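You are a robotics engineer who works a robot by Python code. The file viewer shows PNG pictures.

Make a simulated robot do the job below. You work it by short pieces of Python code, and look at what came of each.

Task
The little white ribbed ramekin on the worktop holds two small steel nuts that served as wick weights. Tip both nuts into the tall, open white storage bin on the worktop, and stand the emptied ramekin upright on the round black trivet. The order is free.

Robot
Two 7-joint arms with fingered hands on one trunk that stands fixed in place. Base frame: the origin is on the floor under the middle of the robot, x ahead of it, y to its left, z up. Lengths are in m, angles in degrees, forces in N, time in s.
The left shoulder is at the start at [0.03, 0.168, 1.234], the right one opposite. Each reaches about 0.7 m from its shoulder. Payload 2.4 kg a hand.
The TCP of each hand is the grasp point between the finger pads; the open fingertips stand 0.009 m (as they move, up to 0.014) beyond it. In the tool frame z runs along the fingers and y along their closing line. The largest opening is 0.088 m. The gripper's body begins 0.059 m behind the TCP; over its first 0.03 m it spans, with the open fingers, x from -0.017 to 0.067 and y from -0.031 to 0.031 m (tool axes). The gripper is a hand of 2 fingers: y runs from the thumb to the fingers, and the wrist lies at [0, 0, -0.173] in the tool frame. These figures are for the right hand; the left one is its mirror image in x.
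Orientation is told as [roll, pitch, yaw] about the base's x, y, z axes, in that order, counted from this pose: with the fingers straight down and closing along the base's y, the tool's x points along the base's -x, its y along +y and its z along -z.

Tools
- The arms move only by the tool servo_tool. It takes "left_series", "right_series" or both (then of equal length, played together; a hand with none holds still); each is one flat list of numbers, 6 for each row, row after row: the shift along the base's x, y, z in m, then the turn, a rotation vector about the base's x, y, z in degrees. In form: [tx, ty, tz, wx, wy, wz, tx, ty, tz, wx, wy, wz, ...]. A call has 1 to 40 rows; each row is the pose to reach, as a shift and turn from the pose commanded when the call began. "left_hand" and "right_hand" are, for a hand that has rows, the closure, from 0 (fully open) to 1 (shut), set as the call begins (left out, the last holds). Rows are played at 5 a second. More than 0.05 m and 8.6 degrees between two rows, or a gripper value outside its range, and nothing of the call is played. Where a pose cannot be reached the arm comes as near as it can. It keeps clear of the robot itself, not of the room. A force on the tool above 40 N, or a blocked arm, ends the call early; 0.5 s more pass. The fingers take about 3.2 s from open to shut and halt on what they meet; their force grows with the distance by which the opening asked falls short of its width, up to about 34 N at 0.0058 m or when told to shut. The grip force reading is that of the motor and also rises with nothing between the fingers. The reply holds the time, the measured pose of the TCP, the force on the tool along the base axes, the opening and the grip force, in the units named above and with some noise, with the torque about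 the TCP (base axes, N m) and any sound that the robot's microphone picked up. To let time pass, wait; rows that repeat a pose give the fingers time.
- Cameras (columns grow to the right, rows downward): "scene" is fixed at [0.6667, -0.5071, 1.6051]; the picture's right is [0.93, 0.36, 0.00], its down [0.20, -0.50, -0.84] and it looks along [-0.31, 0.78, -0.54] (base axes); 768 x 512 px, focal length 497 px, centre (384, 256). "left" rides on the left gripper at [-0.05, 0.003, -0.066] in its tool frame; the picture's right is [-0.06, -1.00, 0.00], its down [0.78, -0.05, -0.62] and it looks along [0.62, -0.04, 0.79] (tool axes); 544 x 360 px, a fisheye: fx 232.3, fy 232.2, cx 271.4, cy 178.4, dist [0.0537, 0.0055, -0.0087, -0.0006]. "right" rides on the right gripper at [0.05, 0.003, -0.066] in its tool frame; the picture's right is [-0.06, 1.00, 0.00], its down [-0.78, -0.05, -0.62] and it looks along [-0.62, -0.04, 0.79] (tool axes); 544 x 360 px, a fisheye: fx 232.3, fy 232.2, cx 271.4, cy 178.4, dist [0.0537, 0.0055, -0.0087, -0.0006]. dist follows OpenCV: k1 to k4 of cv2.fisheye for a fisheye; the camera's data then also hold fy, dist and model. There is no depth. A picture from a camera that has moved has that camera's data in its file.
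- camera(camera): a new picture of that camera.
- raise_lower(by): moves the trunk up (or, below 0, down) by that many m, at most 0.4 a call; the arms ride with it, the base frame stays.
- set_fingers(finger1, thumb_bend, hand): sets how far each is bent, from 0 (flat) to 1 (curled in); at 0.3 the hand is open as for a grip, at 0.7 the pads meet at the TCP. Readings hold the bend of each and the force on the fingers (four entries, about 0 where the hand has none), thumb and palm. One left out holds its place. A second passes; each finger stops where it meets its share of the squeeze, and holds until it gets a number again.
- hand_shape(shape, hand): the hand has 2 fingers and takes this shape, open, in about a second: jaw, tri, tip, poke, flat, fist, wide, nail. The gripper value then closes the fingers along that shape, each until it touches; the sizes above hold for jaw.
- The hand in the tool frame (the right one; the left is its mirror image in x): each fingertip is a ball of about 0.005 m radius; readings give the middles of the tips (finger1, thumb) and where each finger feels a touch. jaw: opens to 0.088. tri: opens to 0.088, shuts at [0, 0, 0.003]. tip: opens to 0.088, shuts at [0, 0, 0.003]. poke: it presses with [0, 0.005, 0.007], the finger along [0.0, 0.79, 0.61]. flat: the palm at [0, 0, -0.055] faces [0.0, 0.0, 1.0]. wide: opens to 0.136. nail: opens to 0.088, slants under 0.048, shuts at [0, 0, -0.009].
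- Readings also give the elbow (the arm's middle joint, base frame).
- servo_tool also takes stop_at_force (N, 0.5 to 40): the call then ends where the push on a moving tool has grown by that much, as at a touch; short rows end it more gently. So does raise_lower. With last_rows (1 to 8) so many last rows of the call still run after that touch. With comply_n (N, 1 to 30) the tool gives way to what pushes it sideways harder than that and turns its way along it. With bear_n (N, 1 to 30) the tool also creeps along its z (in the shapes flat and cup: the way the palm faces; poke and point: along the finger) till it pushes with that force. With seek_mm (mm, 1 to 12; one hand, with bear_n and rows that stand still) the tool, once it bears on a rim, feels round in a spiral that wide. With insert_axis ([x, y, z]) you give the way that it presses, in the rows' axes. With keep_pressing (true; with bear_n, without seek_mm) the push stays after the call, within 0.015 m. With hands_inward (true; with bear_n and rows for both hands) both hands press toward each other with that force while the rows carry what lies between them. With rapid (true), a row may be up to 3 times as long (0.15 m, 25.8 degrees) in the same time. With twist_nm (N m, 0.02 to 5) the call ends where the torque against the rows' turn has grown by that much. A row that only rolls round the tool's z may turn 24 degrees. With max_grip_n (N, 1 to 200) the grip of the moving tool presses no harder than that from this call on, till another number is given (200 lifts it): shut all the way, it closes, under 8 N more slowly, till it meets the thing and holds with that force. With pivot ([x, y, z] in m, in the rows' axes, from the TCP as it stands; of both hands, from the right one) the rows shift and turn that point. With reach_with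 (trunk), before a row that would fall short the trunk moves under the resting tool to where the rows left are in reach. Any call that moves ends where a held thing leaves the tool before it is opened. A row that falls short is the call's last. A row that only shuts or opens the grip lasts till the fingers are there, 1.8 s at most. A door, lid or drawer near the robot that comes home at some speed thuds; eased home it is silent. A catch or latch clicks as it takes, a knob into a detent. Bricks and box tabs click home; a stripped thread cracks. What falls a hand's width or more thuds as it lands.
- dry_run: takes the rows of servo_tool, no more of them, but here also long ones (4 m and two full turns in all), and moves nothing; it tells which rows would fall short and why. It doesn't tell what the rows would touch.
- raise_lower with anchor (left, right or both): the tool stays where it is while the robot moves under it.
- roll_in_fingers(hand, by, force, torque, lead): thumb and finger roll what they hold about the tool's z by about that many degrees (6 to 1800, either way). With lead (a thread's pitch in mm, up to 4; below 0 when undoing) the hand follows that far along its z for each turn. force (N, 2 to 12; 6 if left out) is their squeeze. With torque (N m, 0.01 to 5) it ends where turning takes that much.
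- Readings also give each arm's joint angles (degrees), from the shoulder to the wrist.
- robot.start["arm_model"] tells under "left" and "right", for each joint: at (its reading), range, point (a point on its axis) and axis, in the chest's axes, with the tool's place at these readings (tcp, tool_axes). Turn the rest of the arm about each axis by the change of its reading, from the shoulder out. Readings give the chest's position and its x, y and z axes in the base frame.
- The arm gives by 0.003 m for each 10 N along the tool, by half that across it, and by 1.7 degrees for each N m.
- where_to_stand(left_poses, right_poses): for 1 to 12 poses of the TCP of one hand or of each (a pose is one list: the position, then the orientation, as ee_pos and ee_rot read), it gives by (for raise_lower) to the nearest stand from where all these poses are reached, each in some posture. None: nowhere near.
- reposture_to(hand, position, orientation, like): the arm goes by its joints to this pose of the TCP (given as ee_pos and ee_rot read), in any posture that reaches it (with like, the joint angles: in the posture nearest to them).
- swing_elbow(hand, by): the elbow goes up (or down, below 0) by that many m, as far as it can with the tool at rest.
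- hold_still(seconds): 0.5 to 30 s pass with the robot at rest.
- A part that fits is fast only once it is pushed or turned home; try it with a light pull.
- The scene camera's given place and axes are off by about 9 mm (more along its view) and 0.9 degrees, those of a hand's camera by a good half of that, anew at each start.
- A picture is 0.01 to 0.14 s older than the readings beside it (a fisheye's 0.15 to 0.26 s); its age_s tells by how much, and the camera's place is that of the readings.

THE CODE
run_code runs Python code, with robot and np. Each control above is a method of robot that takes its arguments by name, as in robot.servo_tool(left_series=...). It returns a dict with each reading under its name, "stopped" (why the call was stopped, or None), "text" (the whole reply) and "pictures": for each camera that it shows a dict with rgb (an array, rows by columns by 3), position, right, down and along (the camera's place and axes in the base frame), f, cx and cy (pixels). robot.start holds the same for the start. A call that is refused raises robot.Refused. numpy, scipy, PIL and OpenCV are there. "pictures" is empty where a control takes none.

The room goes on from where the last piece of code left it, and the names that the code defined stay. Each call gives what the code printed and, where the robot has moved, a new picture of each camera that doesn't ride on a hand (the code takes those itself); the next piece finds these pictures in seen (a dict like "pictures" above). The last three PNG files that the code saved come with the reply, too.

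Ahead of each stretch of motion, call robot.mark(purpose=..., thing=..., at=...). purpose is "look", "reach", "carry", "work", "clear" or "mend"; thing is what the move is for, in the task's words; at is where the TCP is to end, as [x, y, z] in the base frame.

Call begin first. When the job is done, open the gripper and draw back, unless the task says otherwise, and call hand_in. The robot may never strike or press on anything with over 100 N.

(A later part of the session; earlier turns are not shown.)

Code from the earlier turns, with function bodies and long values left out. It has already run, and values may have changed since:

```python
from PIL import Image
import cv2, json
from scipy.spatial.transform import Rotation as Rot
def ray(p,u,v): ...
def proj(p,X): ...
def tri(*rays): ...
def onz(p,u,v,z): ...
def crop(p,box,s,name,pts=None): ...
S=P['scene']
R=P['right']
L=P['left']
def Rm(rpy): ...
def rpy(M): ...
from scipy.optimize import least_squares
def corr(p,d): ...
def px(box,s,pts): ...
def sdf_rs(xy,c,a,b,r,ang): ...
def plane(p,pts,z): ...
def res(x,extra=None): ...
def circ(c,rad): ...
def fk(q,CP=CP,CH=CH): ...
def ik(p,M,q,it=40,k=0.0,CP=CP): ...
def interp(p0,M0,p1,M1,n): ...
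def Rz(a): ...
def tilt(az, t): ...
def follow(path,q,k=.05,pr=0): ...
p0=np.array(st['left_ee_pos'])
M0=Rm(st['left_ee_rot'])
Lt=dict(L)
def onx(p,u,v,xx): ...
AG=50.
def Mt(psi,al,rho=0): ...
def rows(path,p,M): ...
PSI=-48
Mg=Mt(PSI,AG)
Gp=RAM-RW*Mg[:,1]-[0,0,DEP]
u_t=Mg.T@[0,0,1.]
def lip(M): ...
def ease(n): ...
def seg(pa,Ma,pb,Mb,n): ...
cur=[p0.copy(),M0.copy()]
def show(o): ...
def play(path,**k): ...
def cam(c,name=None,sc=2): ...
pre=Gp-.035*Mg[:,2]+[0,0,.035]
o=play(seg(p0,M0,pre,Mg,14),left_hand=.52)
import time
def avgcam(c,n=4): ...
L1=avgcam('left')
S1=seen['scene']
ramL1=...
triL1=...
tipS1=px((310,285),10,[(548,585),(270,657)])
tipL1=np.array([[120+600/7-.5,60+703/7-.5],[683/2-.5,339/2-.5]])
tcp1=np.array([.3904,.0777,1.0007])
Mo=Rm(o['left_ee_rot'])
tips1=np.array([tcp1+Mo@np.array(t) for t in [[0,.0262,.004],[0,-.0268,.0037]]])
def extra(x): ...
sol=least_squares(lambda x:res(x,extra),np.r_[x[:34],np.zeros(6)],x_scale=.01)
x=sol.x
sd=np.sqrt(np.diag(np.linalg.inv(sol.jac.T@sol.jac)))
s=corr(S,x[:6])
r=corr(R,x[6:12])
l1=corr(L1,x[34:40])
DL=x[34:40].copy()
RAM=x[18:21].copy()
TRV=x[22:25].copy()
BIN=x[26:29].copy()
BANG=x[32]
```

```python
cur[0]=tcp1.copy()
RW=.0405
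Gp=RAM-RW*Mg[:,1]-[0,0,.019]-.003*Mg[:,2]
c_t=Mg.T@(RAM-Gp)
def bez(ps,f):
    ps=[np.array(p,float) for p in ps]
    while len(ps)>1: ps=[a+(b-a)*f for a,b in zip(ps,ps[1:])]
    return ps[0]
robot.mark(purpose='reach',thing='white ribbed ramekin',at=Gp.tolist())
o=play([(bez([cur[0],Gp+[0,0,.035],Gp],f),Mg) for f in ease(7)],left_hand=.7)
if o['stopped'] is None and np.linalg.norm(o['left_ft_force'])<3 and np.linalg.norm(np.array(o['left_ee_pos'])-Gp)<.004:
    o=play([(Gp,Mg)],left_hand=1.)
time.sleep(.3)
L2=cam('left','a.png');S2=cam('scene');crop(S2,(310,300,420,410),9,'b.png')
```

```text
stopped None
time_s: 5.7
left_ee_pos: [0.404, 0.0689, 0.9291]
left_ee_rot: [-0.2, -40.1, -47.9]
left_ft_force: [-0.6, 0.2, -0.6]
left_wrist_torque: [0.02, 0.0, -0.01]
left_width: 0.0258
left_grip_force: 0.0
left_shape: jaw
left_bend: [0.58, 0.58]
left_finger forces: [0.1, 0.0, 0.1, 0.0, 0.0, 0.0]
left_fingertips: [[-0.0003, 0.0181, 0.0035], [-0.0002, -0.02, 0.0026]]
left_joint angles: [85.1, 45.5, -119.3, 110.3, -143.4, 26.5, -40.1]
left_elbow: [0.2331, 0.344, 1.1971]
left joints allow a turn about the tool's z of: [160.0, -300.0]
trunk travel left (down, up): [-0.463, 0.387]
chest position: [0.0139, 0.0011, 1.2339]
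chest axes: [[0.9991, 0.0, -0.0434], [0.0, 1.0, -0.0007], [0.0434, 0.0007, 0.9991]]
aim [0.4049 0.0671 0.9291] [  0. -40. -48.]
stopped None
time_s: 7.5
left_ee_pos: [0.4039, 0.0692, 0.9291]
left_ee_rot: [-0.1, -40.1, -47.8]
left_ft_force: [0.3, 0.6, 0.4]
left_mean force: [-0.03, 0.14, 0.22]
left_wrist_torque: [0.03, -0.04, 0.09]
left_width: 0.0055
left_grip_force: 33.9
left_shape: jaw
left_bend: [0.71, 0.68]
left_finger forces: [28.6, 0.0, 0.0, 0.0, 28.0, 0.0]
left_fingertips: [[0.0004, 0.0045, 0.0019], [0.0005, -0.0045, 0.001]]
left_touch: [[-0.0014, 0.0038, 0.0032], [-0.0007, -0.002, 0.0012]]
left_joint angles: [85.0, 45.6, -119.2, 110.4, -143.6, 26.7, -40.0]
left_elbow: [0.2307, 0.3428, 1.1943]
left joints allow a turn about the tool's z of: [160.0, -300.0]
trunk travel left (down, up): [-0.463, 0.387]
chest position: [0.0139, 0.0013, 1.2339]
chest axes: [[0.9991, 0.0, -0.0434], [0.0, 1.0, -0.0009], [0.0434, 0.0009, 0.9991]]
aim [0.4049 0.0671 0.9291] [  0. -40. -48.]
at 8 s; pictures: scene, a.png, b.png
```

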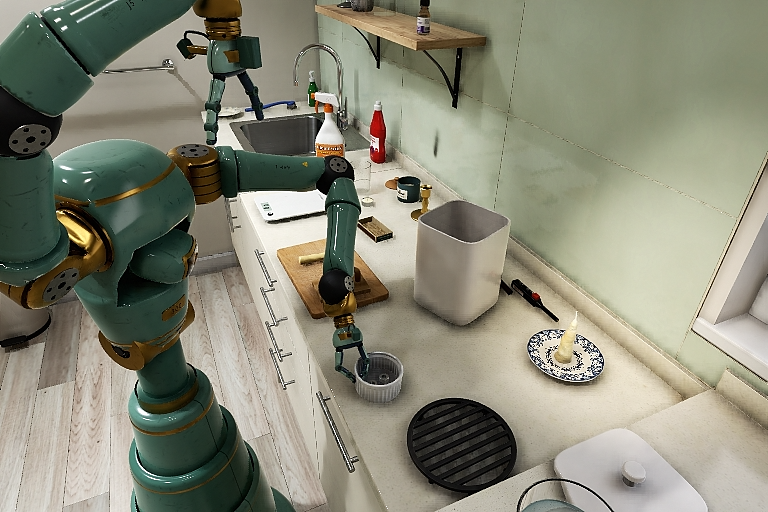

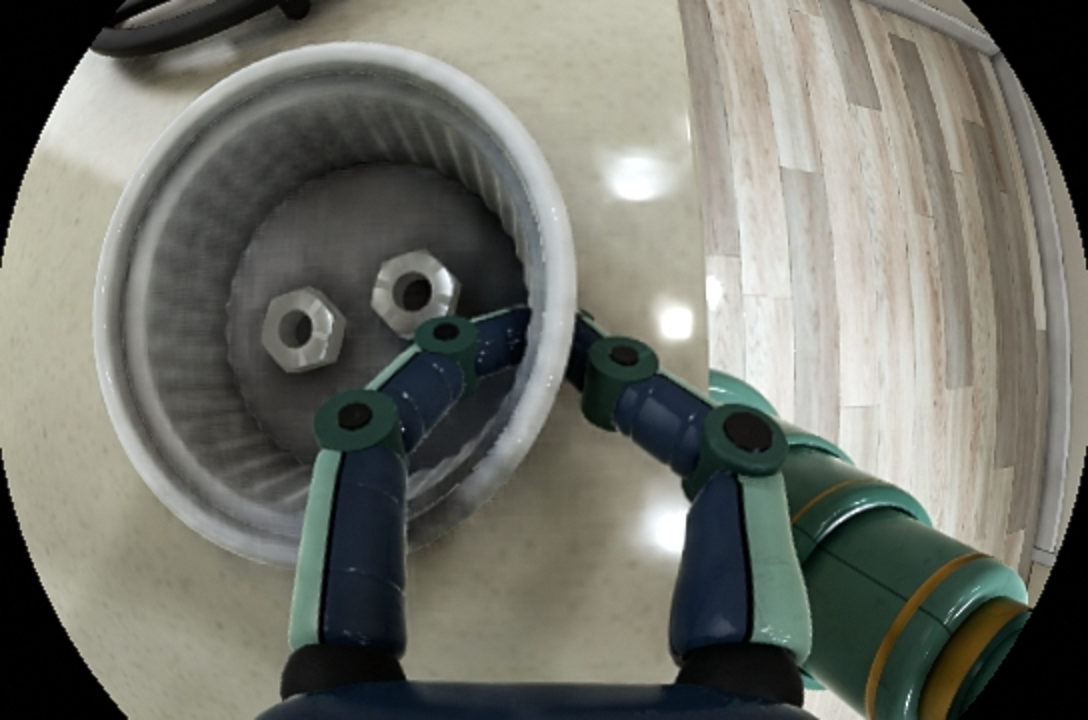

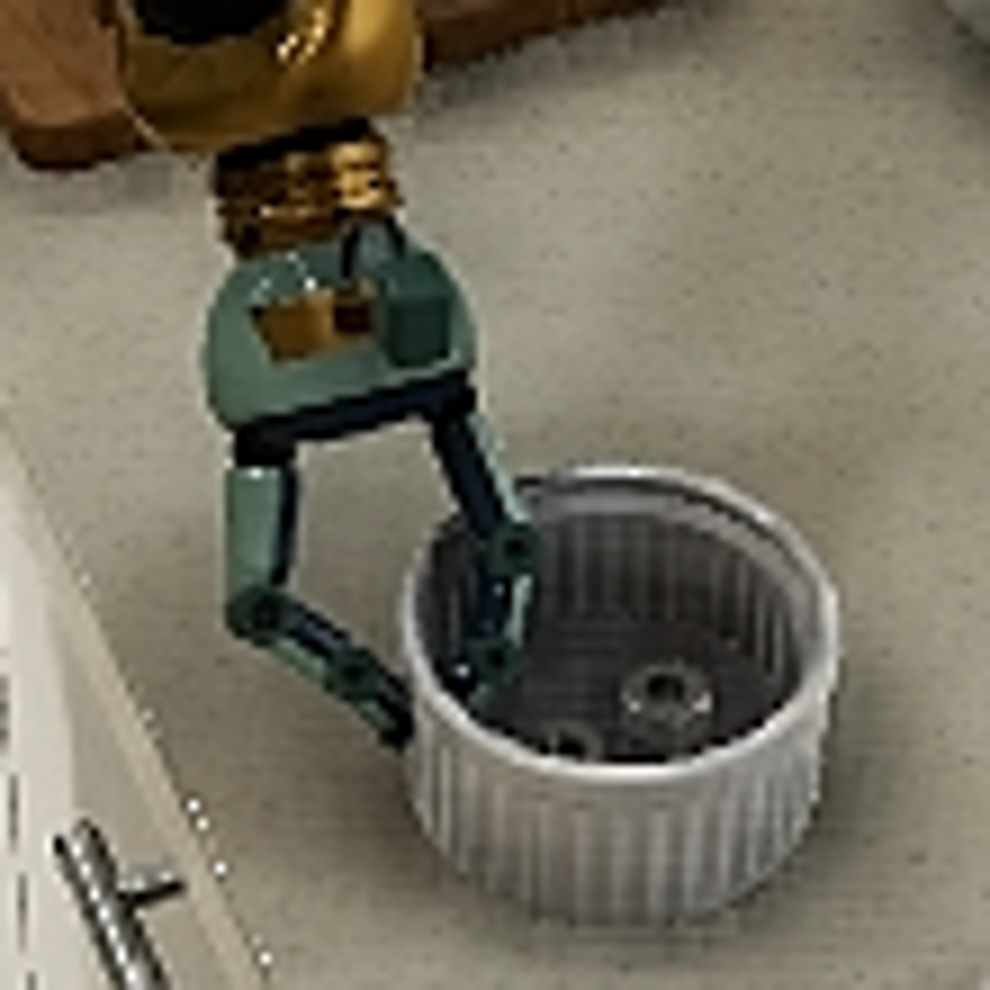

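```python
robot.mark(purpose='carry',thing='white ribbed ramekin',at=[.49,.33,1.19])
o=play(seg(cur[0],Mg,cur[0]+[0,0,.05],Mg,5))
time.sleep(.3)
L3=cam('left','a.png');S3=cam('scene');crop(S3,(310,285,420,395),9,'b.png')
```

```text
stopped None
time_s: 9.0
left_ee_pos: [0.4046, 0.0685, 0.9794]
left_ee_rot: [0.1, -40.2, -47.9]
left_ft_force: [-0.8, 1.3, -1.1]
left_wrist_torque: [-0.03, 0.1, 0.03]
left_width: 0.006
left_grip_force: 33.5
left_shape: jaw
left_bend: [0.67, 0.75]
left_finger forces: [29.2, 0.1, 0.1, 0.0, 28.1, 0.0]
left_fingertips: [[0.0001, 0.0092, 0.0025], [0.0002, 0.0001, -0.0011]]
left_touch: [[-0.0001, 0.0069, 0.0025], [0.0015, 0.0028, 0.0021]]
left_joint angles: [94.8, 47.6, -120.6, 116.5, -133.7, 29.6, -43.7]
left_elbow: [0.2296, 0.349, 1.2277]
left joints allow a turn about the tool's z of: [170.0, -300.0]
trunk travel left (down, up): [-0.463, 0.387]
chest position: [0.0141, 0.0012, 1.2339]
chest axes: [[0.999, 0.0, -0.0436], [0.0, 1.0, -0.0008], [0.0436, 0.0008, 0.999]]
aim [0.4049 0.0671 0.9791] [  0. -40. -48.]
at 9 s; pictures: scene, a.png, b.png
```

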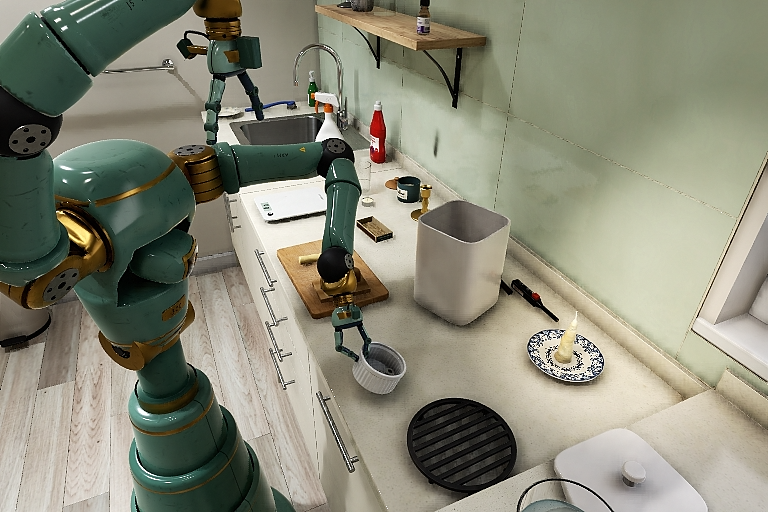

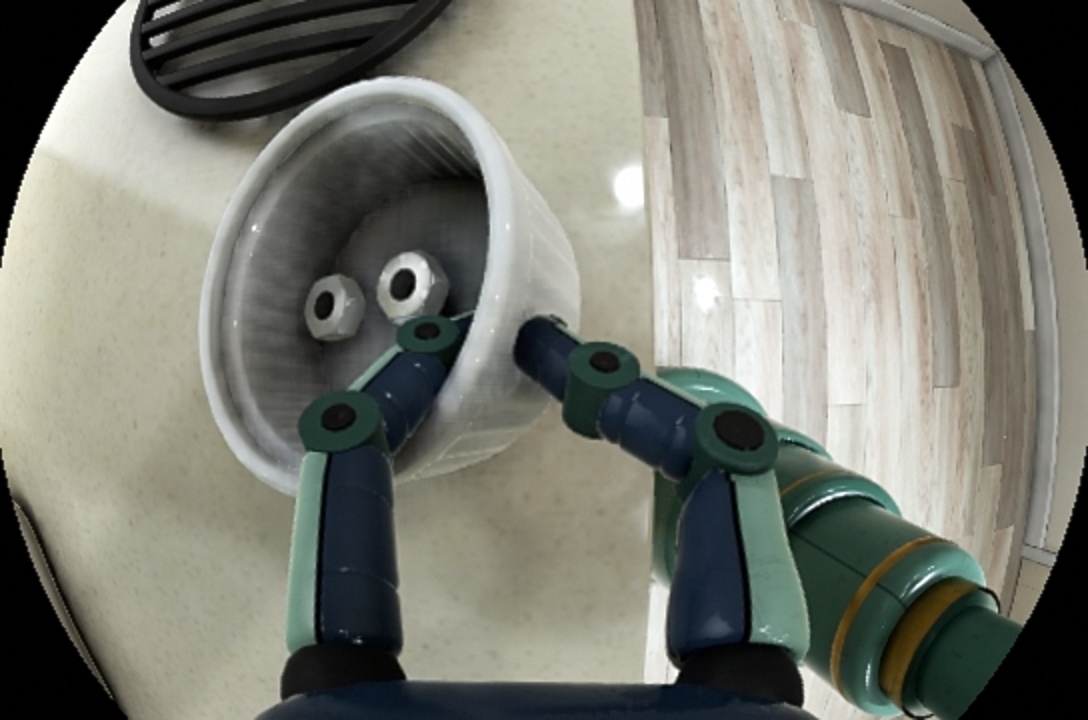

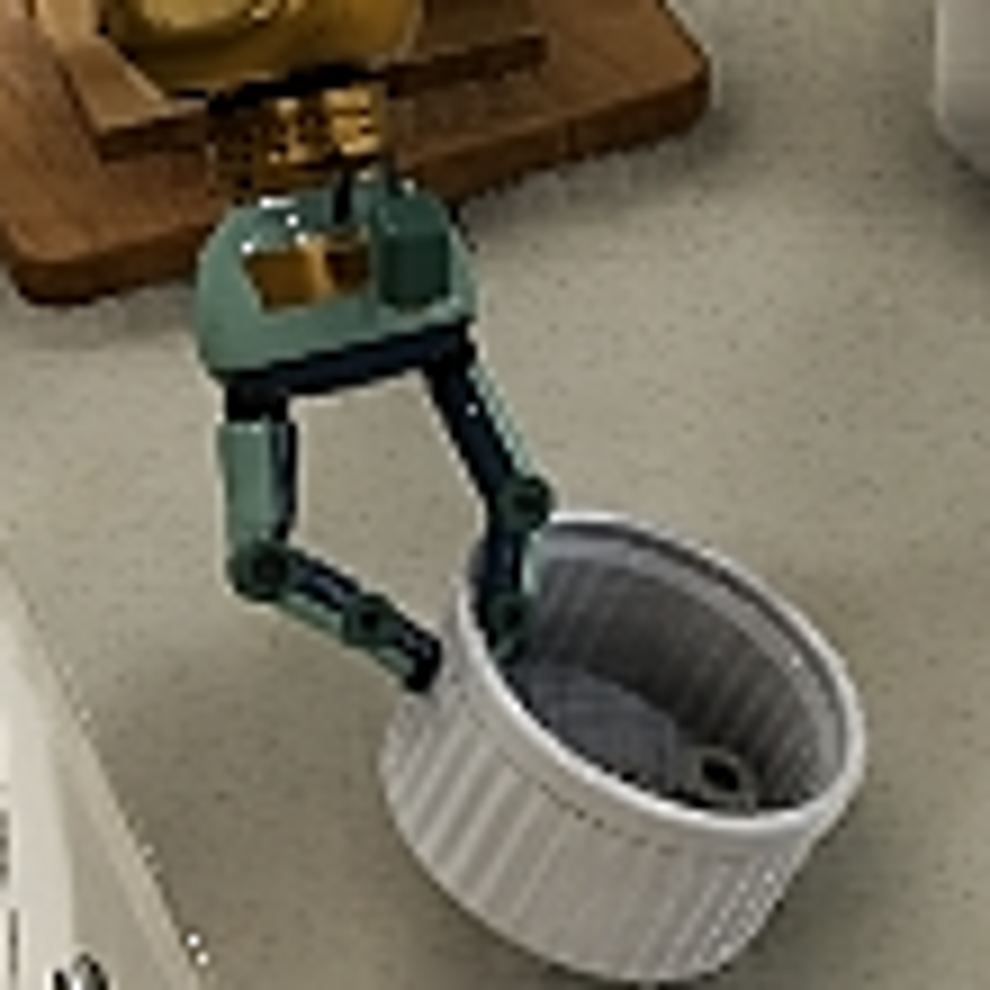

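```python
def circ3(c,n,rad,N=60):
    n=n/np.linalg.norm(n);a=np.cross(n,[1.,.1,0]);a/=np.linalg.norm(a);b=np.cross(n,a);t=np.linspace(0,2*np.pi,N)
    return c+rad*(np.outer(np.cos(t),a)+np.outer(np.sin(t),b))
def fitrim(obs,c0,n0,rad=.0424):
    def f(v):
        n=v[3:]/np.linalg.norm(v[3:]);out=[(np.linalg.norm(v[3:])-1)*10]
        for p,pts,sg in obs:
            for u,w in pts:
                oo,d=ray(p,u,w);X=oo+d*((v[:3]-oo)@n)/(d@n);out.append((np.linalg.norm(X-v[:3])-rad)/sg)
        return out
    so=least_squares(f,np.r_[c0,n0],x_scale=.01);return so.x[:3],so.x[3:]/np.linalg.norm(so.x[3:]),so.cost
l3=corr(L3,DL)
pl=px((0,0),2,[(207,330),(218,250),(255,175),(320,110),(390,86),(450,100),(490,155),(502,230),(492,305),(465,375),(270,475),(225,415)])
ps=px((310,285),9,[(465,590),(490,545),(600,520),(700,550),(790,620),(848,710),(845,775),(790,815),(720,820),(620,785),(530,715),(478,645)])
c3,n3,co=fitrim([(l3,pl,.0005),(s,ps,.0015)],np.array([.44,.1,.97]),np.array([.4,.35,.85]))
print(c3,n3,co,np.degrees(np.arccos(n3[2])),np.degrees(np.arctan2(n3[1],n3[0])))
print('lowest',circ3(c3-.045*n3,n3,.04)[:,2].min())
for t in o['left_fingertips']:
    X=np.array(o['left_ee_pos'])+Mg@np.array(t)-c3;print(X@n3,np.linalg.norm(X-n3*(X@n3)))
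L3b=cam('left')
crop(L3b,(0,0,544,360),2,'a.png',proj(l3,circ3(c3,n3,.0424)))
crop(seen['scene'],(310,295,420,405),9,'b.png',proj(s,np.vstack([circ3(c3,n3,.0424),circ3(c3-.045*n3,n3,.04)])))
crop(cam('right'),(280,40,380,140),9,'c.png')
```

```text
[0.4487 0.0917 0.9749] [0.3389 0.2333 0.9114] 10.141608693791264 24.294110689419817 34.54203419063796
lowest 0.9174252859642748
-0.014210729546881105 0.038052570719751946
-0.015595688573302296 0.04773863593355048
at 9 s; pictures: a.png, b.png, c.png
```

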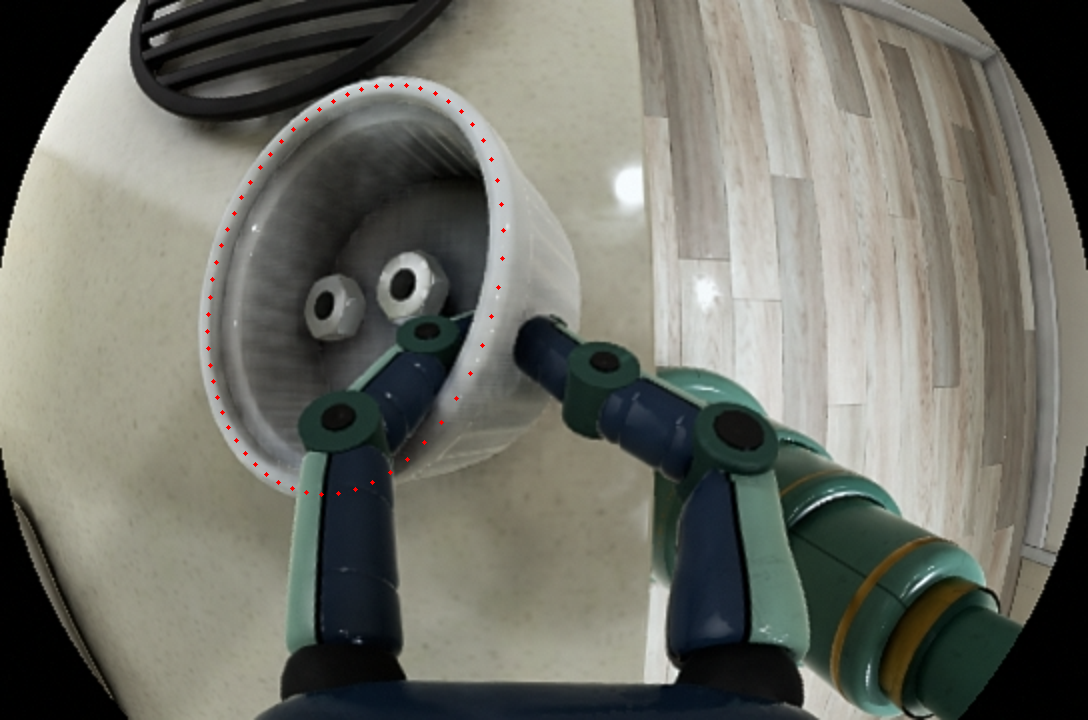

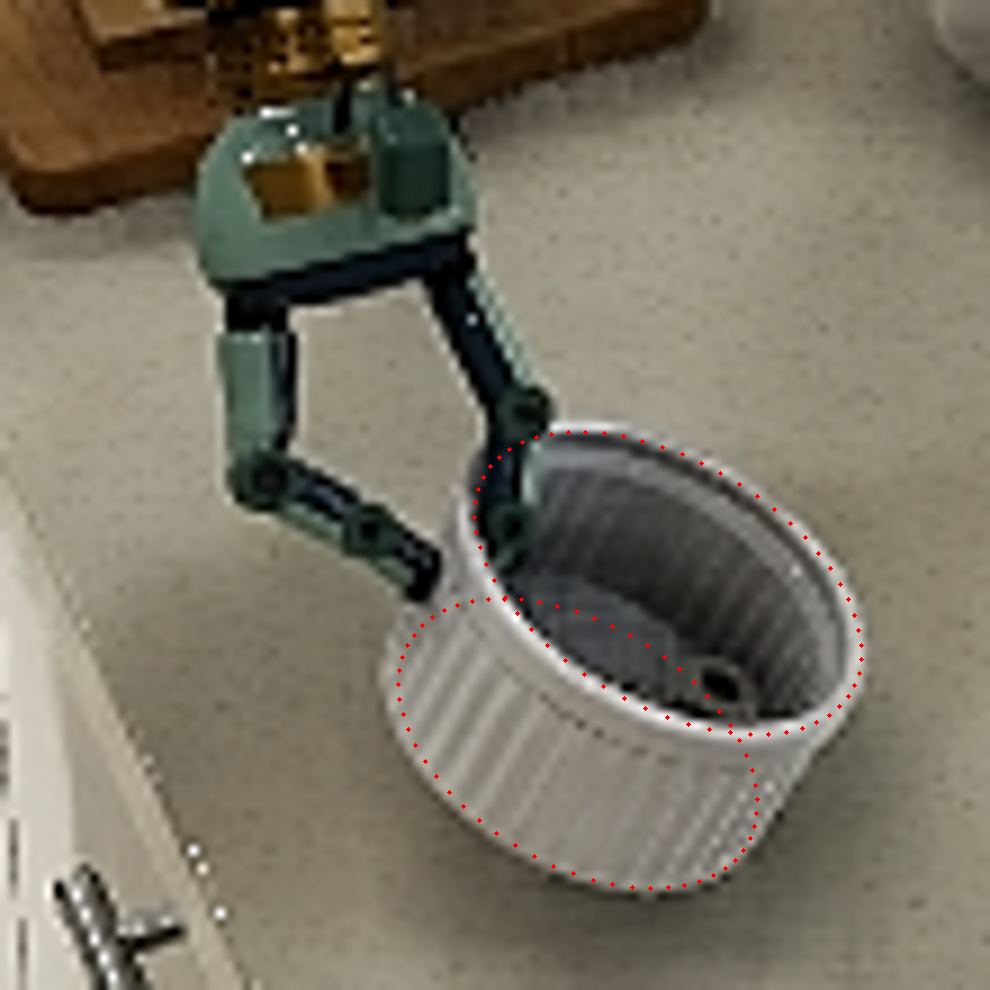

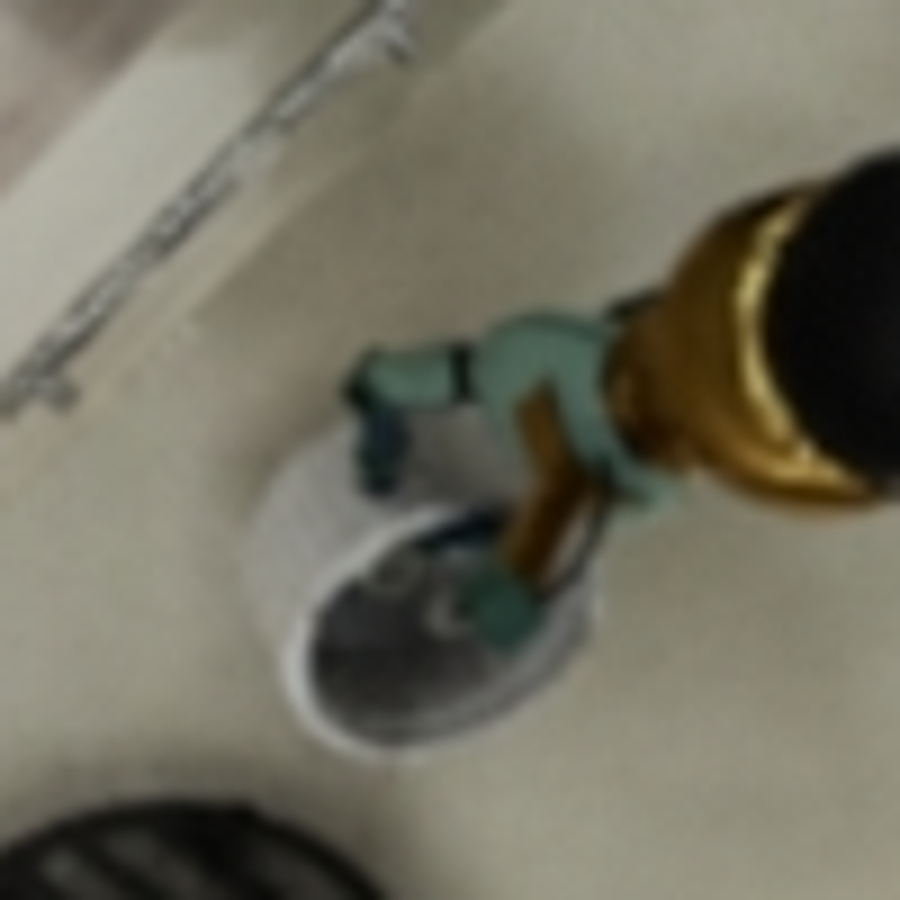

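```python
time.sleep(2.5)
rr=robot.camera(camera='left');L3c=rr['pictures']['left'];print(rr['text'])
g=lambda p:cv2.cvtColor(p['rgb'],cv2.COLOR_RGB2GRAY)
pts=np.float32([[162,152],[201,142],[213,165],[301,180],[127,114],[195,42],[103,165]]).reshape(-1,1,2)
n_,_,_=cv2.calcOpticalFlowPyrLK(g(L3),g(L3c),pts,None,winSize=(21,21));print((n_-pts).reshape(-1,2))
l2=corr(L2,DL)
pl2=px((0,0),2,[(105,320),(125,215),(190,120),(270,68),(350,53),(440,78),(520,155),(558,260),(548,370),(500,460),(270,550),(180,505),(120,410)])
c2,n2,co=fitrim([(l2,pl2,.0005),(s,px((310,300),9,[(410,620),(440,545),(620,472),(720,485),(800,550),(830,630),(790,715),(700,762),(620,770),(520,750),(440,690)]),.0015)],RAM,np.array([0,0,1.]))
print(c2,n2,co)
for t in [[0.0004, 0.0045, 0.0019], [0.0005, -0.0045, 0.001]]:
    X=np.array([0.4039, 0.0692, 0.9291])+Mg@np.array(t)-c2;print(X@n2,np.linalg.norm(X-n2*(X@n2)))
```

```text
taken
[[ 0.0167  0.0029]
 [ 0.021  -0.0096]
 [-0.0778 -0.0583]
 [ 0.0135 -0.0583]
 [-0.0624  0.0289]
 [ 0.1806 -0.01  ]
 [-0.0663 -0.8556]]
[0.4379 0.0936 0.9449] [0.0115 0.0387 0.9992] 7.090119045191753
-0.01869702589315634 0.036700720686013724
-0.018368123774075706 0.04573432876404786
at 9 s; pictures: none, as the robot has not moved
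```

```python
crop(L2,(40,10,310,295),4,'a.png');crop(L3,(90,25,310,260),5,'b.png')
```

```text
at 9 s; pictures: a.png, b.png
```

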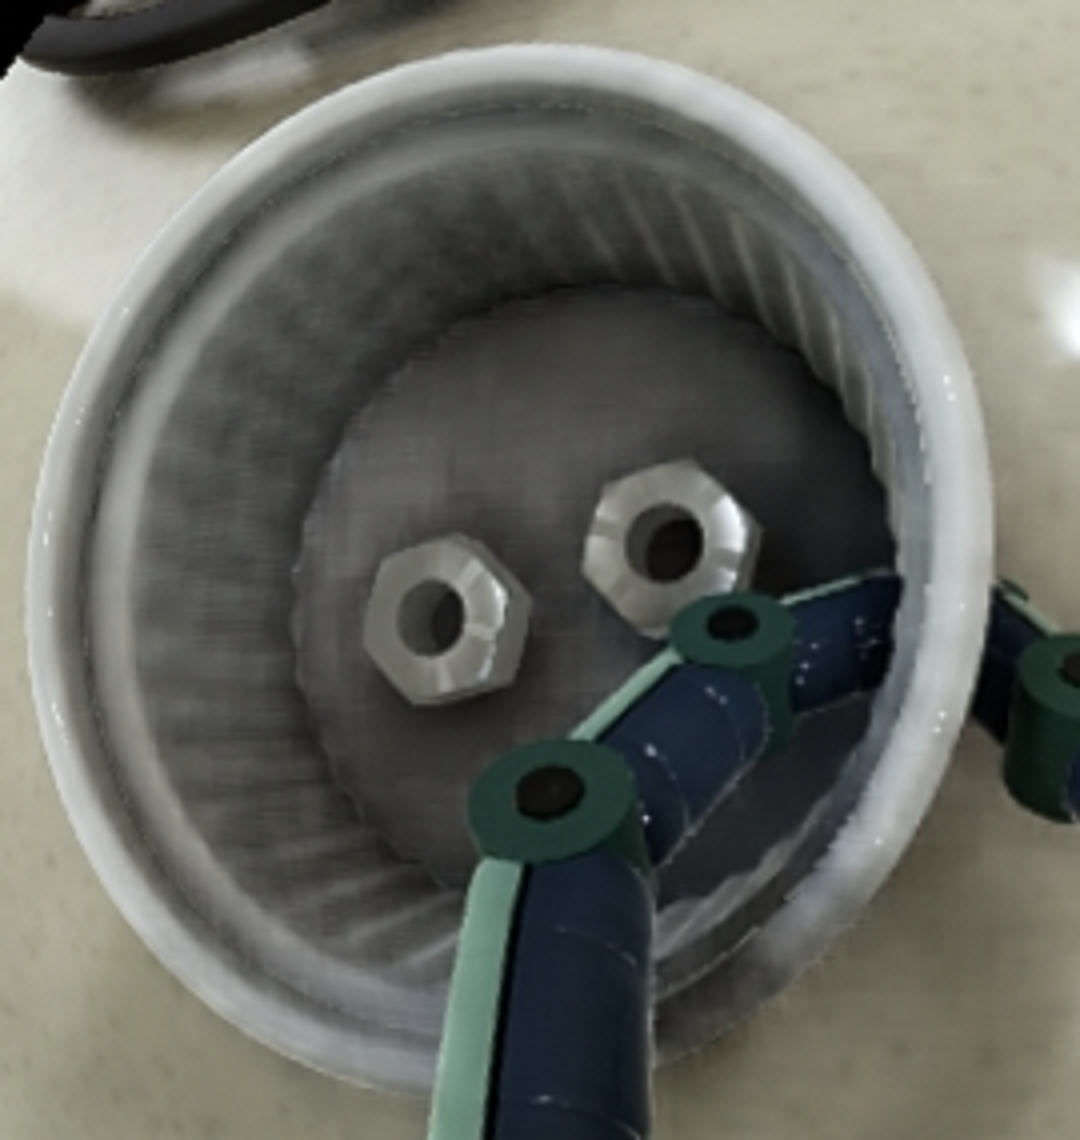

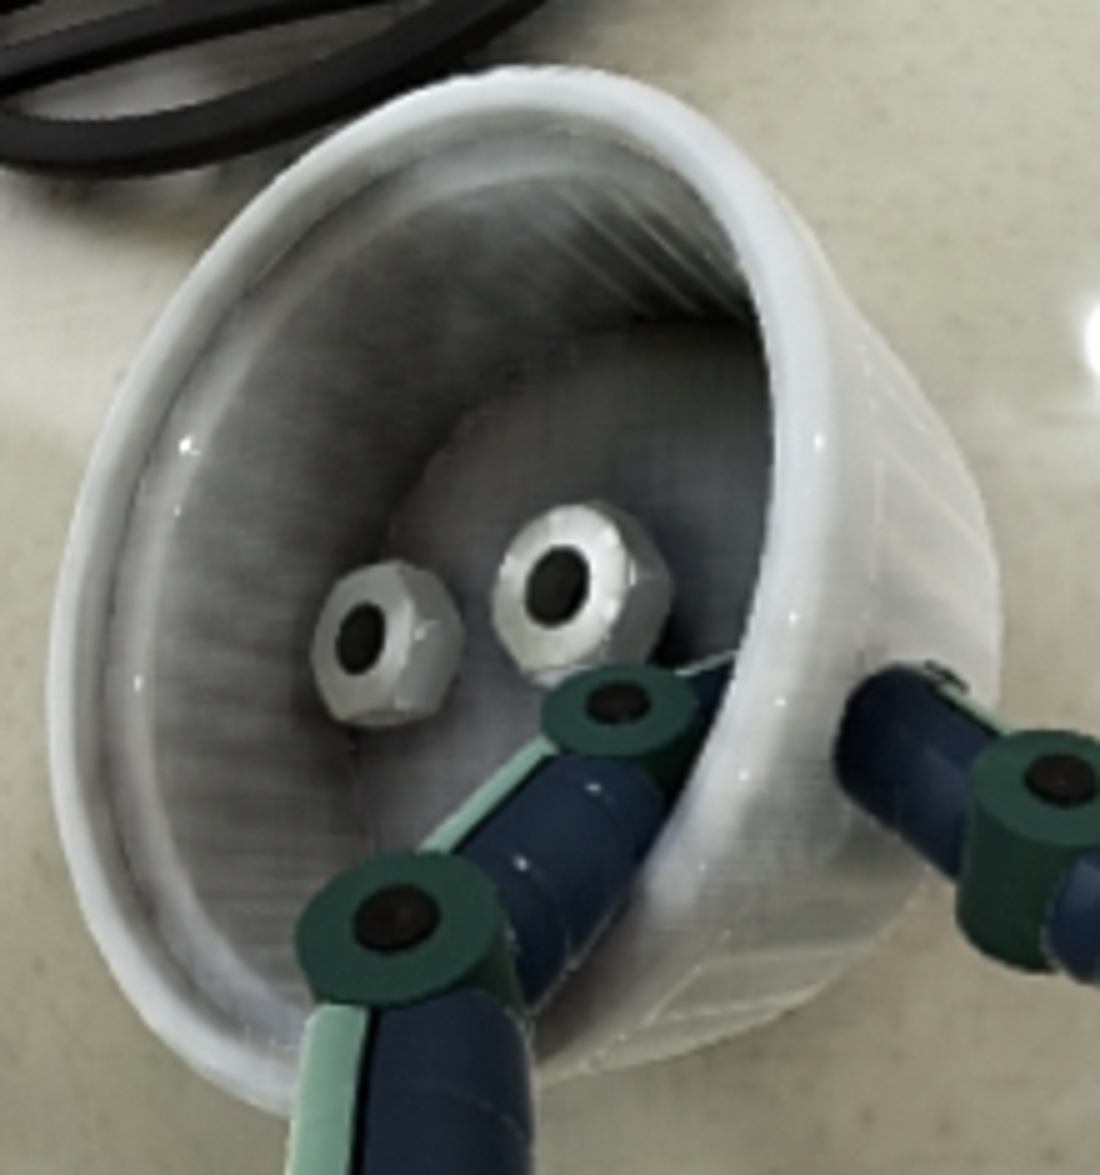

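```python
def toolcam(p):
    q=dict(p);q['position']=np.array([-.05,.003,-.066])
    for k in ['right','down','along']: q[k]=Lt[k]
    return corr(q,DL)
TC=toolcam(L)
def fitring(outer,inner,c0,n0,RR=.0424,tr=.002):
    def f(v):
        n=v[3:]/np.linalg.norm(v[3:]);out=[(np.linalg.norm(v[3:])-1)*10];C=circ3(v[:3],n,RR,1500)
        for pts,sgn in ((outer,1),(inner,-1)):
            for u,w in pts:
                oo,d=ray(TC,u,w);X=oo+d*((v[:3]-oo)@n)/(d@n)
                dist=np.linalg.norm(np.cross(C-oo,d),axis=1).min()*np.sign(np.linalg.norm(X-v[:3])-RR)
                out.append((dist-sgn*tr)/.0003)
        return out
    so=least_squares(f,np.r_[c0,n0],x_scale=.01,diff_step=1e-3);return so.x[:3],so.x[3:]/np.linalg.norm(so.x[3:]),so.cost
o2=px((40,10),4,[(27,600),(60,400),(160,228),(300,108),(440,53),(560,44),(700,78),(830,170),(935,315),(990,490),(980,690),(910,845),(800,975),(700,1045),(380,1087),(230,1020),(110,890),(45,740)])
o3=px((90,25),5,[(50,700),(65,550),(125,385),(220,240),(330,135),(440,78),(540,65),(650,85),(730,140),(270,1105),(170,1050),(95,940),(60,820)])
i3=px((90,25),5,[(700,190),(748,280),(772,400),(770,530),(745,640),(700,760)])
A2=fitring(o2,[],c_t,u_t);A3=fitring(o3,i3,Mg.T@(c3-o['left_ee_pos']),Mg.T@n3)
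for A,T in ((A2,[[0.0004, 0.0045, 0.0019], [0.0005, -0.0045, 0.001]]),(A3,o['left_fingertips'])):
    print(A,Mg@A[1],np.degrees(np.arccos((Mg@A[1])[2])))
    for t in T:
        X=np.array(t)-A[0];print('  ',X@A[1],np.linalg.norm(X-A[1]*(X@A[1])))
for A,pp in ((A2,px((40,10),4,[(430,617),(663,541)])),(A3,px((90,25),5,[(360,640),(556,587)]))):
    for u,w in pp:
        oo,d=ray(TC,u,w);c=A[0]-.027*A[1];X=oo+d*((c-oo)@A[1])/(d@A[1])-c;e=-A[0]+A[1]*(A[0]@A[1]);e/=np.linalg.norm(e);print('nut',X@e,X@np.cross(A[1],e))
```

```text
(array([-0.0139,  0.0418, -0.0094]), array([-0.6056, -0.0073, -0.7957]), np.float64(6.009265425441777)) [-0.0373  0.0304  0.9988] 2.756753505282098
   -0.01740720034808986 0.03771641705625726
   -0.01668560742561016 0.04672334432371715
(array([-0.0073,  0.0475,  0.0109]), array([-0.6357,  0.4048, -0.6573]), np.float64(2.594432981471456)) [0.3439 0.223  0.9121] 24.196656270985677
   -0.014659193373820099 0.03715619557045806
   -0.016039810258057327 0.04684021236439861
nut -0.01169968371156539 -0.005952155203763017
nut 0.012904048755256317 0.006233479553486427
nut -0.025390098377425875 -0.007320339638359139
nut 0.00033688320476057385 0.004032792393846068
at 9 s; pictures: none, as the robot has not moved
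```

```python
pin=np.array([0,.002,.001])
cN=np.array([0,.042,0])+.0155*u_t   # rim middle from pinch, unsagged, tool axes
comN=cN-.027*u_t
def sag(M,mode):
    if mode=='fixed': 
        w=np.cross(u_t,A3[1]);return Rot.from_rotvec(w/np.linalg.norm(w)*np.radians(24.2)).as_matrix()
    if mode=='none': return np.eye(3)
    Q=np.eye(3);gt=M.T@[0,0,-1.]
    for _ in range(30): Q=Rot.from_rotvec(np.cross(Q@comN,gt)*np.radians(24.2)/.0336).as_matrix()
    return Q
def rampose(p,M,mode):
    Q=sag(M,mode);return p+M@(pin+Q@cN),M@Q@u_t
def lip2(c,n):
    d=np.array([0,0,-1.])+n*n[2];return c+.041*d/max(np.linalg.norm(d),1e-6)
HP=np.array([[a,b,c] for a in(-.074,-.045) for b in(-.012,.015) for c in(-.066,-.095)]+[[a,b,c] for a in(-.02,.02) for b in(-.033,.033) for c in(-.055,-.1)]+[[.045,b,c] for b in(-.02,.02) for c in(-.065,-.105)]+[[.042*np.cos(t),.042*np.sin(t),c] for t in np.linspace(0,6.28,12) for c in(-.135,-.173,-.21)])
def bindist(X):
    d=sdf_rs(X[:,:2],BIN[:2],.078,.078,.031,BANG);h=X[:,2]-BIN[2]
    return (np.hypot(np.maximum(d,0),np.maximum(h,0))+np.minimum(np.maximum(d,h),0)).min()
def report(path):
    for p,M in path:
        t=f'{p.round(3)} hand {bindist(p+HP@M.T):.3f}'
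        for mode in ['fixed','elastic']:
            c,n=rampose(p,M,mode);X=np.vstack([circ3(c,n,.045,24),circ3(c-.045*n,n,.043,24)])
            t+=f' | th {np.degrees(np.arccos(np.clip(n[2],-1,1))):.0f} az {np.degrees(np.arctan2(n[1],n[0])):.0f} clr {bindist(X):.3f} lip {(lip2(c,n)-BIN).round(3)}'
        print(t)
PSB=-40
def Mp(f): return Mt(PSB,AG-64*f,-140*f)
def Pp(f): return BIN+np.array([0.004,np.interp(f,[.3,.6,1,1.2],[-.035,-.015,.005,.015]),.118])
F1=.33
ctrl=[cur[0],cur[0]+[0,0,.17],np.array([.43,.13,1.26]),Pp(F1)]
path1=[]
for f in ease(18):
    gq=max(0,(f-.45)/.55);gq=gq*gq*(3-2*gq)*.5+gq*gq*.5
    path1.append((bez(ctrl,f),Mt(PSI+(PSB-PSI)*f,AG-64*F1*gq,-140*F1*gq)))
path2=[(Pp(F1+(1.15-F1)*f),Mp(F1+(1.15-F1)*f)) for f in np.linspace(.1,1,10)]
report(path1);print();report(path2)
print(max(np.linalg.norm(a[0]-b[0]) for a,b in zip(path1,path1[1:])))
print(robot.dry_run(left_series=rows(path1+path2,*cur))['text'])
```

```text
[0.405 0.067 0.984] hand 0.181 | th 24 az 33 clr 0.188 lip [-0.037 -0.286 -0.151] | th 24 az 42 clr 0.188 lip [-0.041 -0.281 -0.152]
[0.405 0.067 0.996] hand 0.183 | th 24 az 33 clr 0.188 lip [-0.037 -0.286 -0.139] | th 24 az 42 clr 0.188 lip [-0.041 -0.281 -0.139]
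[0.405 0.068 1.016] hand 0.187 | th 24 az 34 clr 0.187 lip [-0.037 -0.285 -0.119] | th 24 az 43 clr 0.187 lip [-0.041 -0.28  -0.119]
[0.406 0.07  1.04 ] hand 0.191 | th 24 az 34 clr 0.184 lip [-0.036 -0.282 -0.095] | th 24 az 43 clr 0.185 lip [-0.04  -0.277 -0.095]
[0.408 0.075 1.068] hand 0.196 | th 24 az 34 clr 0.180 lip [-0.035 -0.277 -0.067] | th 24 az 44 clr 0.180 lip [-0.039 -0.272 -0.067]
[0.411 0.082 1.098] hand 0.199 | th 24 az 35 clr 0.172 lip [-0.033 -0.269 -0.037] | th 24 az 44 clr 0.172 lip [-0.037 -0.265 -0.037]
[0.415 0.093 1.127] hand 0.200 | th 24 az 36 clr 0.160 lip [-0.029 -0.258 -0.008] | th 24 az 45 clr 0.160 lip [-0.034 -0.253 -0.008]
[0.42  0.108 1.155] hand 0.193 | th 24 az 36 clr 0.145 lip [-0.024 -0.242  0.02 ] | th 24 az 45 clr 0.145 lip [-0.029 -0.237  0.02 ]
[0.428 0.129 1.18 ] hand 0.184 | th 25 az 38 clr 0.129 lip [-0.019 -0.219  0.044] | th 25 az 47 clr 0.129 lip [-0.023 -0.215  0.044]
[0.437 0.154 1.2  ] hand 0.173 | th 27 az 46 clr 0.112 lip [-0.016 -0.189  0.061] | th 27 az 54 clr 0.112 lip [-0.02  -0.185  0.062]
[0.448 0.184 1.216] hand 0.160 | th 32 az 56 clr 0.094 lip [-0.014 -0.155  0.07 ] | th 30 az 63 clr 0.094 lip [-0.019 -0.151  0.073]
[0.459 0.218 1.227] hand 0.145 | th 38 az 65 clr 0.072 lip [-0.013 -0.12   0.073] | th 35 az 72 clr 0.070 lip [-0.018 -0.115  0.077]
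[0.472 0.253 1.234] hand 0.131 | th 45 az 72 clr 0.051 lip [-0.009 -0.086  0.07 ] | th 40 az 79 clr 0.049 lip [-0.014 -0.08   0.077]
[0.484 0.288 1.236] hand 0.121 | th 51 az 77 clr 0.036 lip [-0.003 -0.054  0.066] | th 44 az 83 clr 0.041 lip [-0.009 -0.046  0.074]
[0.495 0.321 1.236] hand 0.116 | th 57 az 81 clr 0.034 lip [ 0.003 -0.026  0.06 ] | th 48 az 87 clr 0.038 lip [-0.002 -0.016  0.07 ]
[0.504 0.347 1.235] hand 0.113 | th 60 az 83 clr 0.031 lip [ 0.009 -0.003  0.054] | th 50 az 89 clr 0.035 lip [0.004 0.008 0.065]
[0.51  0.365 1.233] hand 0.110 | th 63 az 84 clr 0.028 lip [0.014 0.012 0.051] | th 52 az 90 clr 0.032 lip [0.009 0.025 0.062]
[0.512 0.371 1.233] hand 0.109 | th 63 az 84 clr 0.027 lip [0.015 0.018 0.049] | th 52 az 90 clr 0.031 lip [0.01  0.031 0.06 ]

[0.512 0.377 1.233] hand 0.105 | th 75 az 89 clr 0.026 lip [0.01 0.01 0.04] | th 60 az 94 clr 0.028 lip [0.005 0.029 0.052]
[0.512 0.382 1.233] hand 0.099 | th 86 az 92 clr 0.029 lip [ 0.006 -0.001  0.034] | th 67 az 97 clr 0.026 lip [0.001 0.025 0.046]
[0.512 0.388 1.233] hand 0.096 | th 98 az 96 clr 0.028 lip [ 0.003 -0.013  0.032] | th 74 az 99 clr 0.026 lip [-0.002  0.02   0.04 ]
[0.512 0.392 1.233] hand 0.092 | th 110 az 99 clr 0.029 lip [ 0.002 -0.026  0.033] | th 82 az 100 clr 0.028 lip [-0.003  0.014  0.036]
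[0.512 0.396 1.233] hand 0.084 | th 121 az 103 clr 0.034 lip [ 0.002 -0.039  0.038] | th 89 az 101 clr 0.030 lip [-0.005  0.007  0.034]
[0.512 0.401 1.233] hand 0.069 | th 132 az 107 clr 0.043 lip [ 0.003 -0.05   0.046] | th 96 az 101 clr 0.029 lip [-0.005 -0.001  0.033]
[0.512 0.405 1.233] hand 0.049 | th 142 az 114 clr 0.054 lip [ 0.005 -0.057  0.057] | th 104 az 100 clr 0.030 lip [-0.006 -0.008  0.034]
[0.512 0.409 1.233] hand 0.033 | th 151 az 125 clr 0.068 lip [ 0.01  -0.059  0.069] | th 112 az 99 clr 0.033 lip [-0.007 -0.015  0.036]
[0.512 0.413 1.233] hand 0.020 | th 157 az 144 clr 0.080 lip [ 0.016 -0.052  0.082] | th 120 az 97 clr 0.037 lip [-0.009 -0.022  0.041]
[0.512 0.417 1.233] hand 0.011 | th 159 az 170 clr 0.091 lip [ 0.02  -0.034  0.092] | th 129 az 95 clr 0.044 lip [-0.012 -0.028  0.047]
0.038107188742304565
every row is in reach
left fingertips at the last pose, as now bent (base frame): [[0.51, 0.41, 1.231], [0.51, 0.418, 1.232]]
at 9 s; pictures: scene
```

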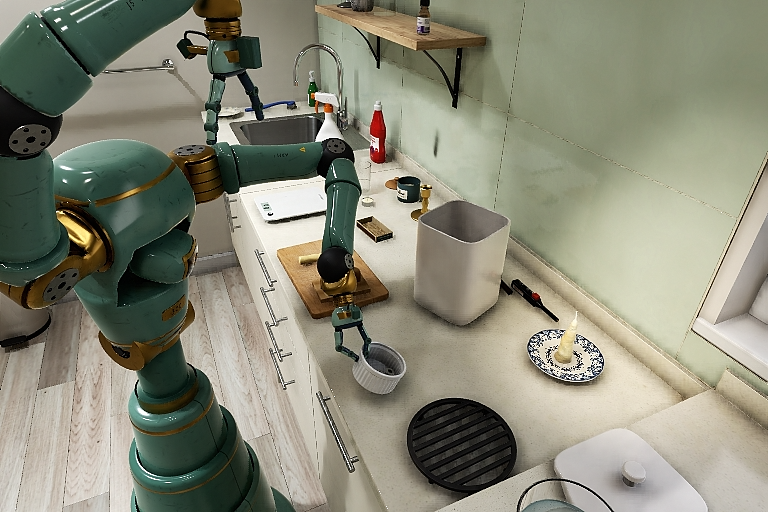

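```python
robot.mark(purpose='carry',thing='white ribbed ramekin',at=path1[-1][0].tolist())
o=play(path1)
time.sleep(.3)
L4=cam('left');S4=cam('scene');R4=cam('right')
def binrim(z=None,sh=0):
    pts=[]
    for k in range(4):
        for a in np.linspace(0,90,6):
            cc=np.array([[1,1],[-1,1],[-1,-1],[1,-1]][k])*(.076-.031)+(.031-sh)*np.array([np.cos(np.radians(a+90*k)),np.sin(np.radians(a+90*k))])
            pts.append(Rz(np.degrees(BANG))@np.r_[cc,0]+[BIN[0],BIN[1],BIN[2] if z is None else z])
    return np.array(pts)
crop(L4,(0,0,544,360),2,'a.png',proj(corr(L4,DL),binrim()))
crop(S4,(380,80,560,260),5,'b.png');crop(R4,(400,100,544,240),6,'c.png')
```

```text
Traceback (most recent call last):
  File "code20", line 3, in <module>
    o=play(path1)
  File "code10", line 11, in play
    o=robot.servo_tool(left_series=rows(path,*cur),**k);cur[0],cur[1]=path[-1][0].copy(),path[-1][1].copy();show(o);print('aim',cur[0],rpy(cur[1]));return o
Refused: row 12 steps farther than a row can; nothing moved
at 9 s; pictures: scene
```

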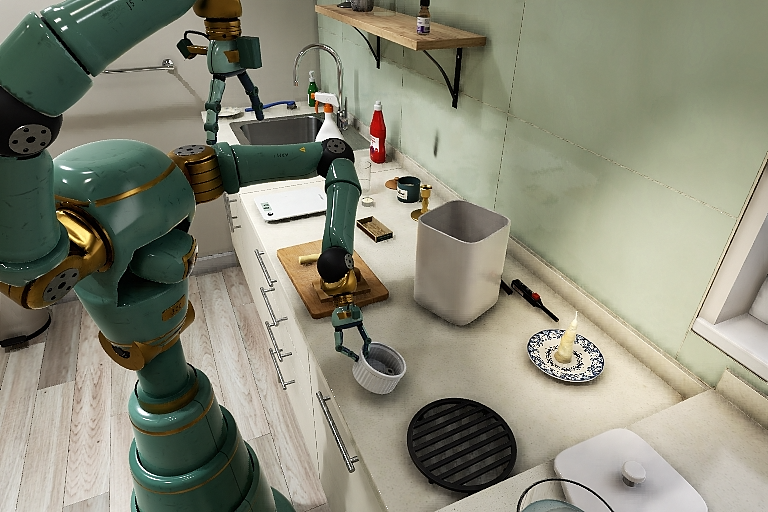

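```python
def steps(path):
    pp=[tuple(cur)]+path
    return max(np.linalg.norm(a[0]-b[0]) for a,b in zip(pp,pp[1:])),max(np.degrees(Rot.from_matrix(a[1]@b[1].T).magnitude()) for a,b in zip(pp,pp[1:]))
for N in range(20,30):
    path1=[]
    for f in ease(N):
        gq=max(0,(f-.4)/.6);gq=gq*gq*(3-2*gq)*.5+gq*gq*.5
        path1.append((bez(ctrl,f),Mt(PSI+(PSB-PSI)*f,AG-64*F1*gq,-140*F1*gq)))
    if steps(path1)[1]<8: break
print(N,steps(path1))
robot.mark(purpose='carry',thing='white ribbed ramekin',at=path1[-1][0].tolist())
o=play(path1)
time.sleep(.3)
L4=cam('left');S4=cam('scene');R4=cam('right')
def binrim(z=None,sh=0):
    pts=[]
    for k in range(4):
        for a in np.linspace(0,90,6):
            cc=np.array([[1,1],[-1,1],[-1,-1],[1,-1]][k])*(.076-.031)+(.031-sh)*np.array([np.cos(np.radians(a+90*k)),np.sin(np.radians(a+90*k))])
            pts.append(Rz(np.degrees(BANG))@np.r_[cc,0]+[BIN[0],BIN[1],BIN[2] if z is None else z])
    return np.array(pts)
crop(L4,(0,0,544,360),2,'a.png',proj(corr(L4,DL),binrim()))
crop(S4,(380,80,560,260),5,'b.png');crop(R4,(400,100,544,240),6,'c.png')
```

```text
20 (np.float64(0.03418220657317654), np.float64(7.611995035215376))
stopped None
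time_s: 14.0
left_ee_pos: [0.5115, 0.3716, 1.2327]
left_ee_rot: [-52.4, -37.4, 25.2]
left_ft_force: [-0.7, 0.1, -1.9]
left_wrist_torque: [-0.03, 0.04, 0.0]
left_width: 0.005
left_grip_force: 34.1
left_shape: jaw
left_bend: [0.67, 0.76]
left_finger forces: [27.7, 0.1, 0.1, 0.1, 25.0, 0.0]
left_fingertips: [[0.0001, 0.0092, 0.0025], [0.0005, 0.0019, -0.0018]]
left_touch: [[0.0003, 0.0072, 0.0031], [0.0003, 0.0031, 0.0009]]
left_joint angles: [116.0, 67.5, -106.9, 60.9, -36.2, 59.1, -101.9]
left_elbow: [0.1484, 0.4062, 1.2779]
left joints allow a turn about the tool's z of: [70.0, -280.0]
trunk travel left (down, up): [-0.463, 0.387]
chest position: [0.0145, 0.0023, 1.2346]
chest axes: [[0.9991, -0.0001, -0.0435], [0.0, 1.0, -0.0017], [0.0435, 0.0017, 0.9991]]
aim [0.5124 0.3714 1.2326] [-52.6127 -37.3054  25.1484]
at 14 s; pictures: scene, a.png, b.png, c.png
```

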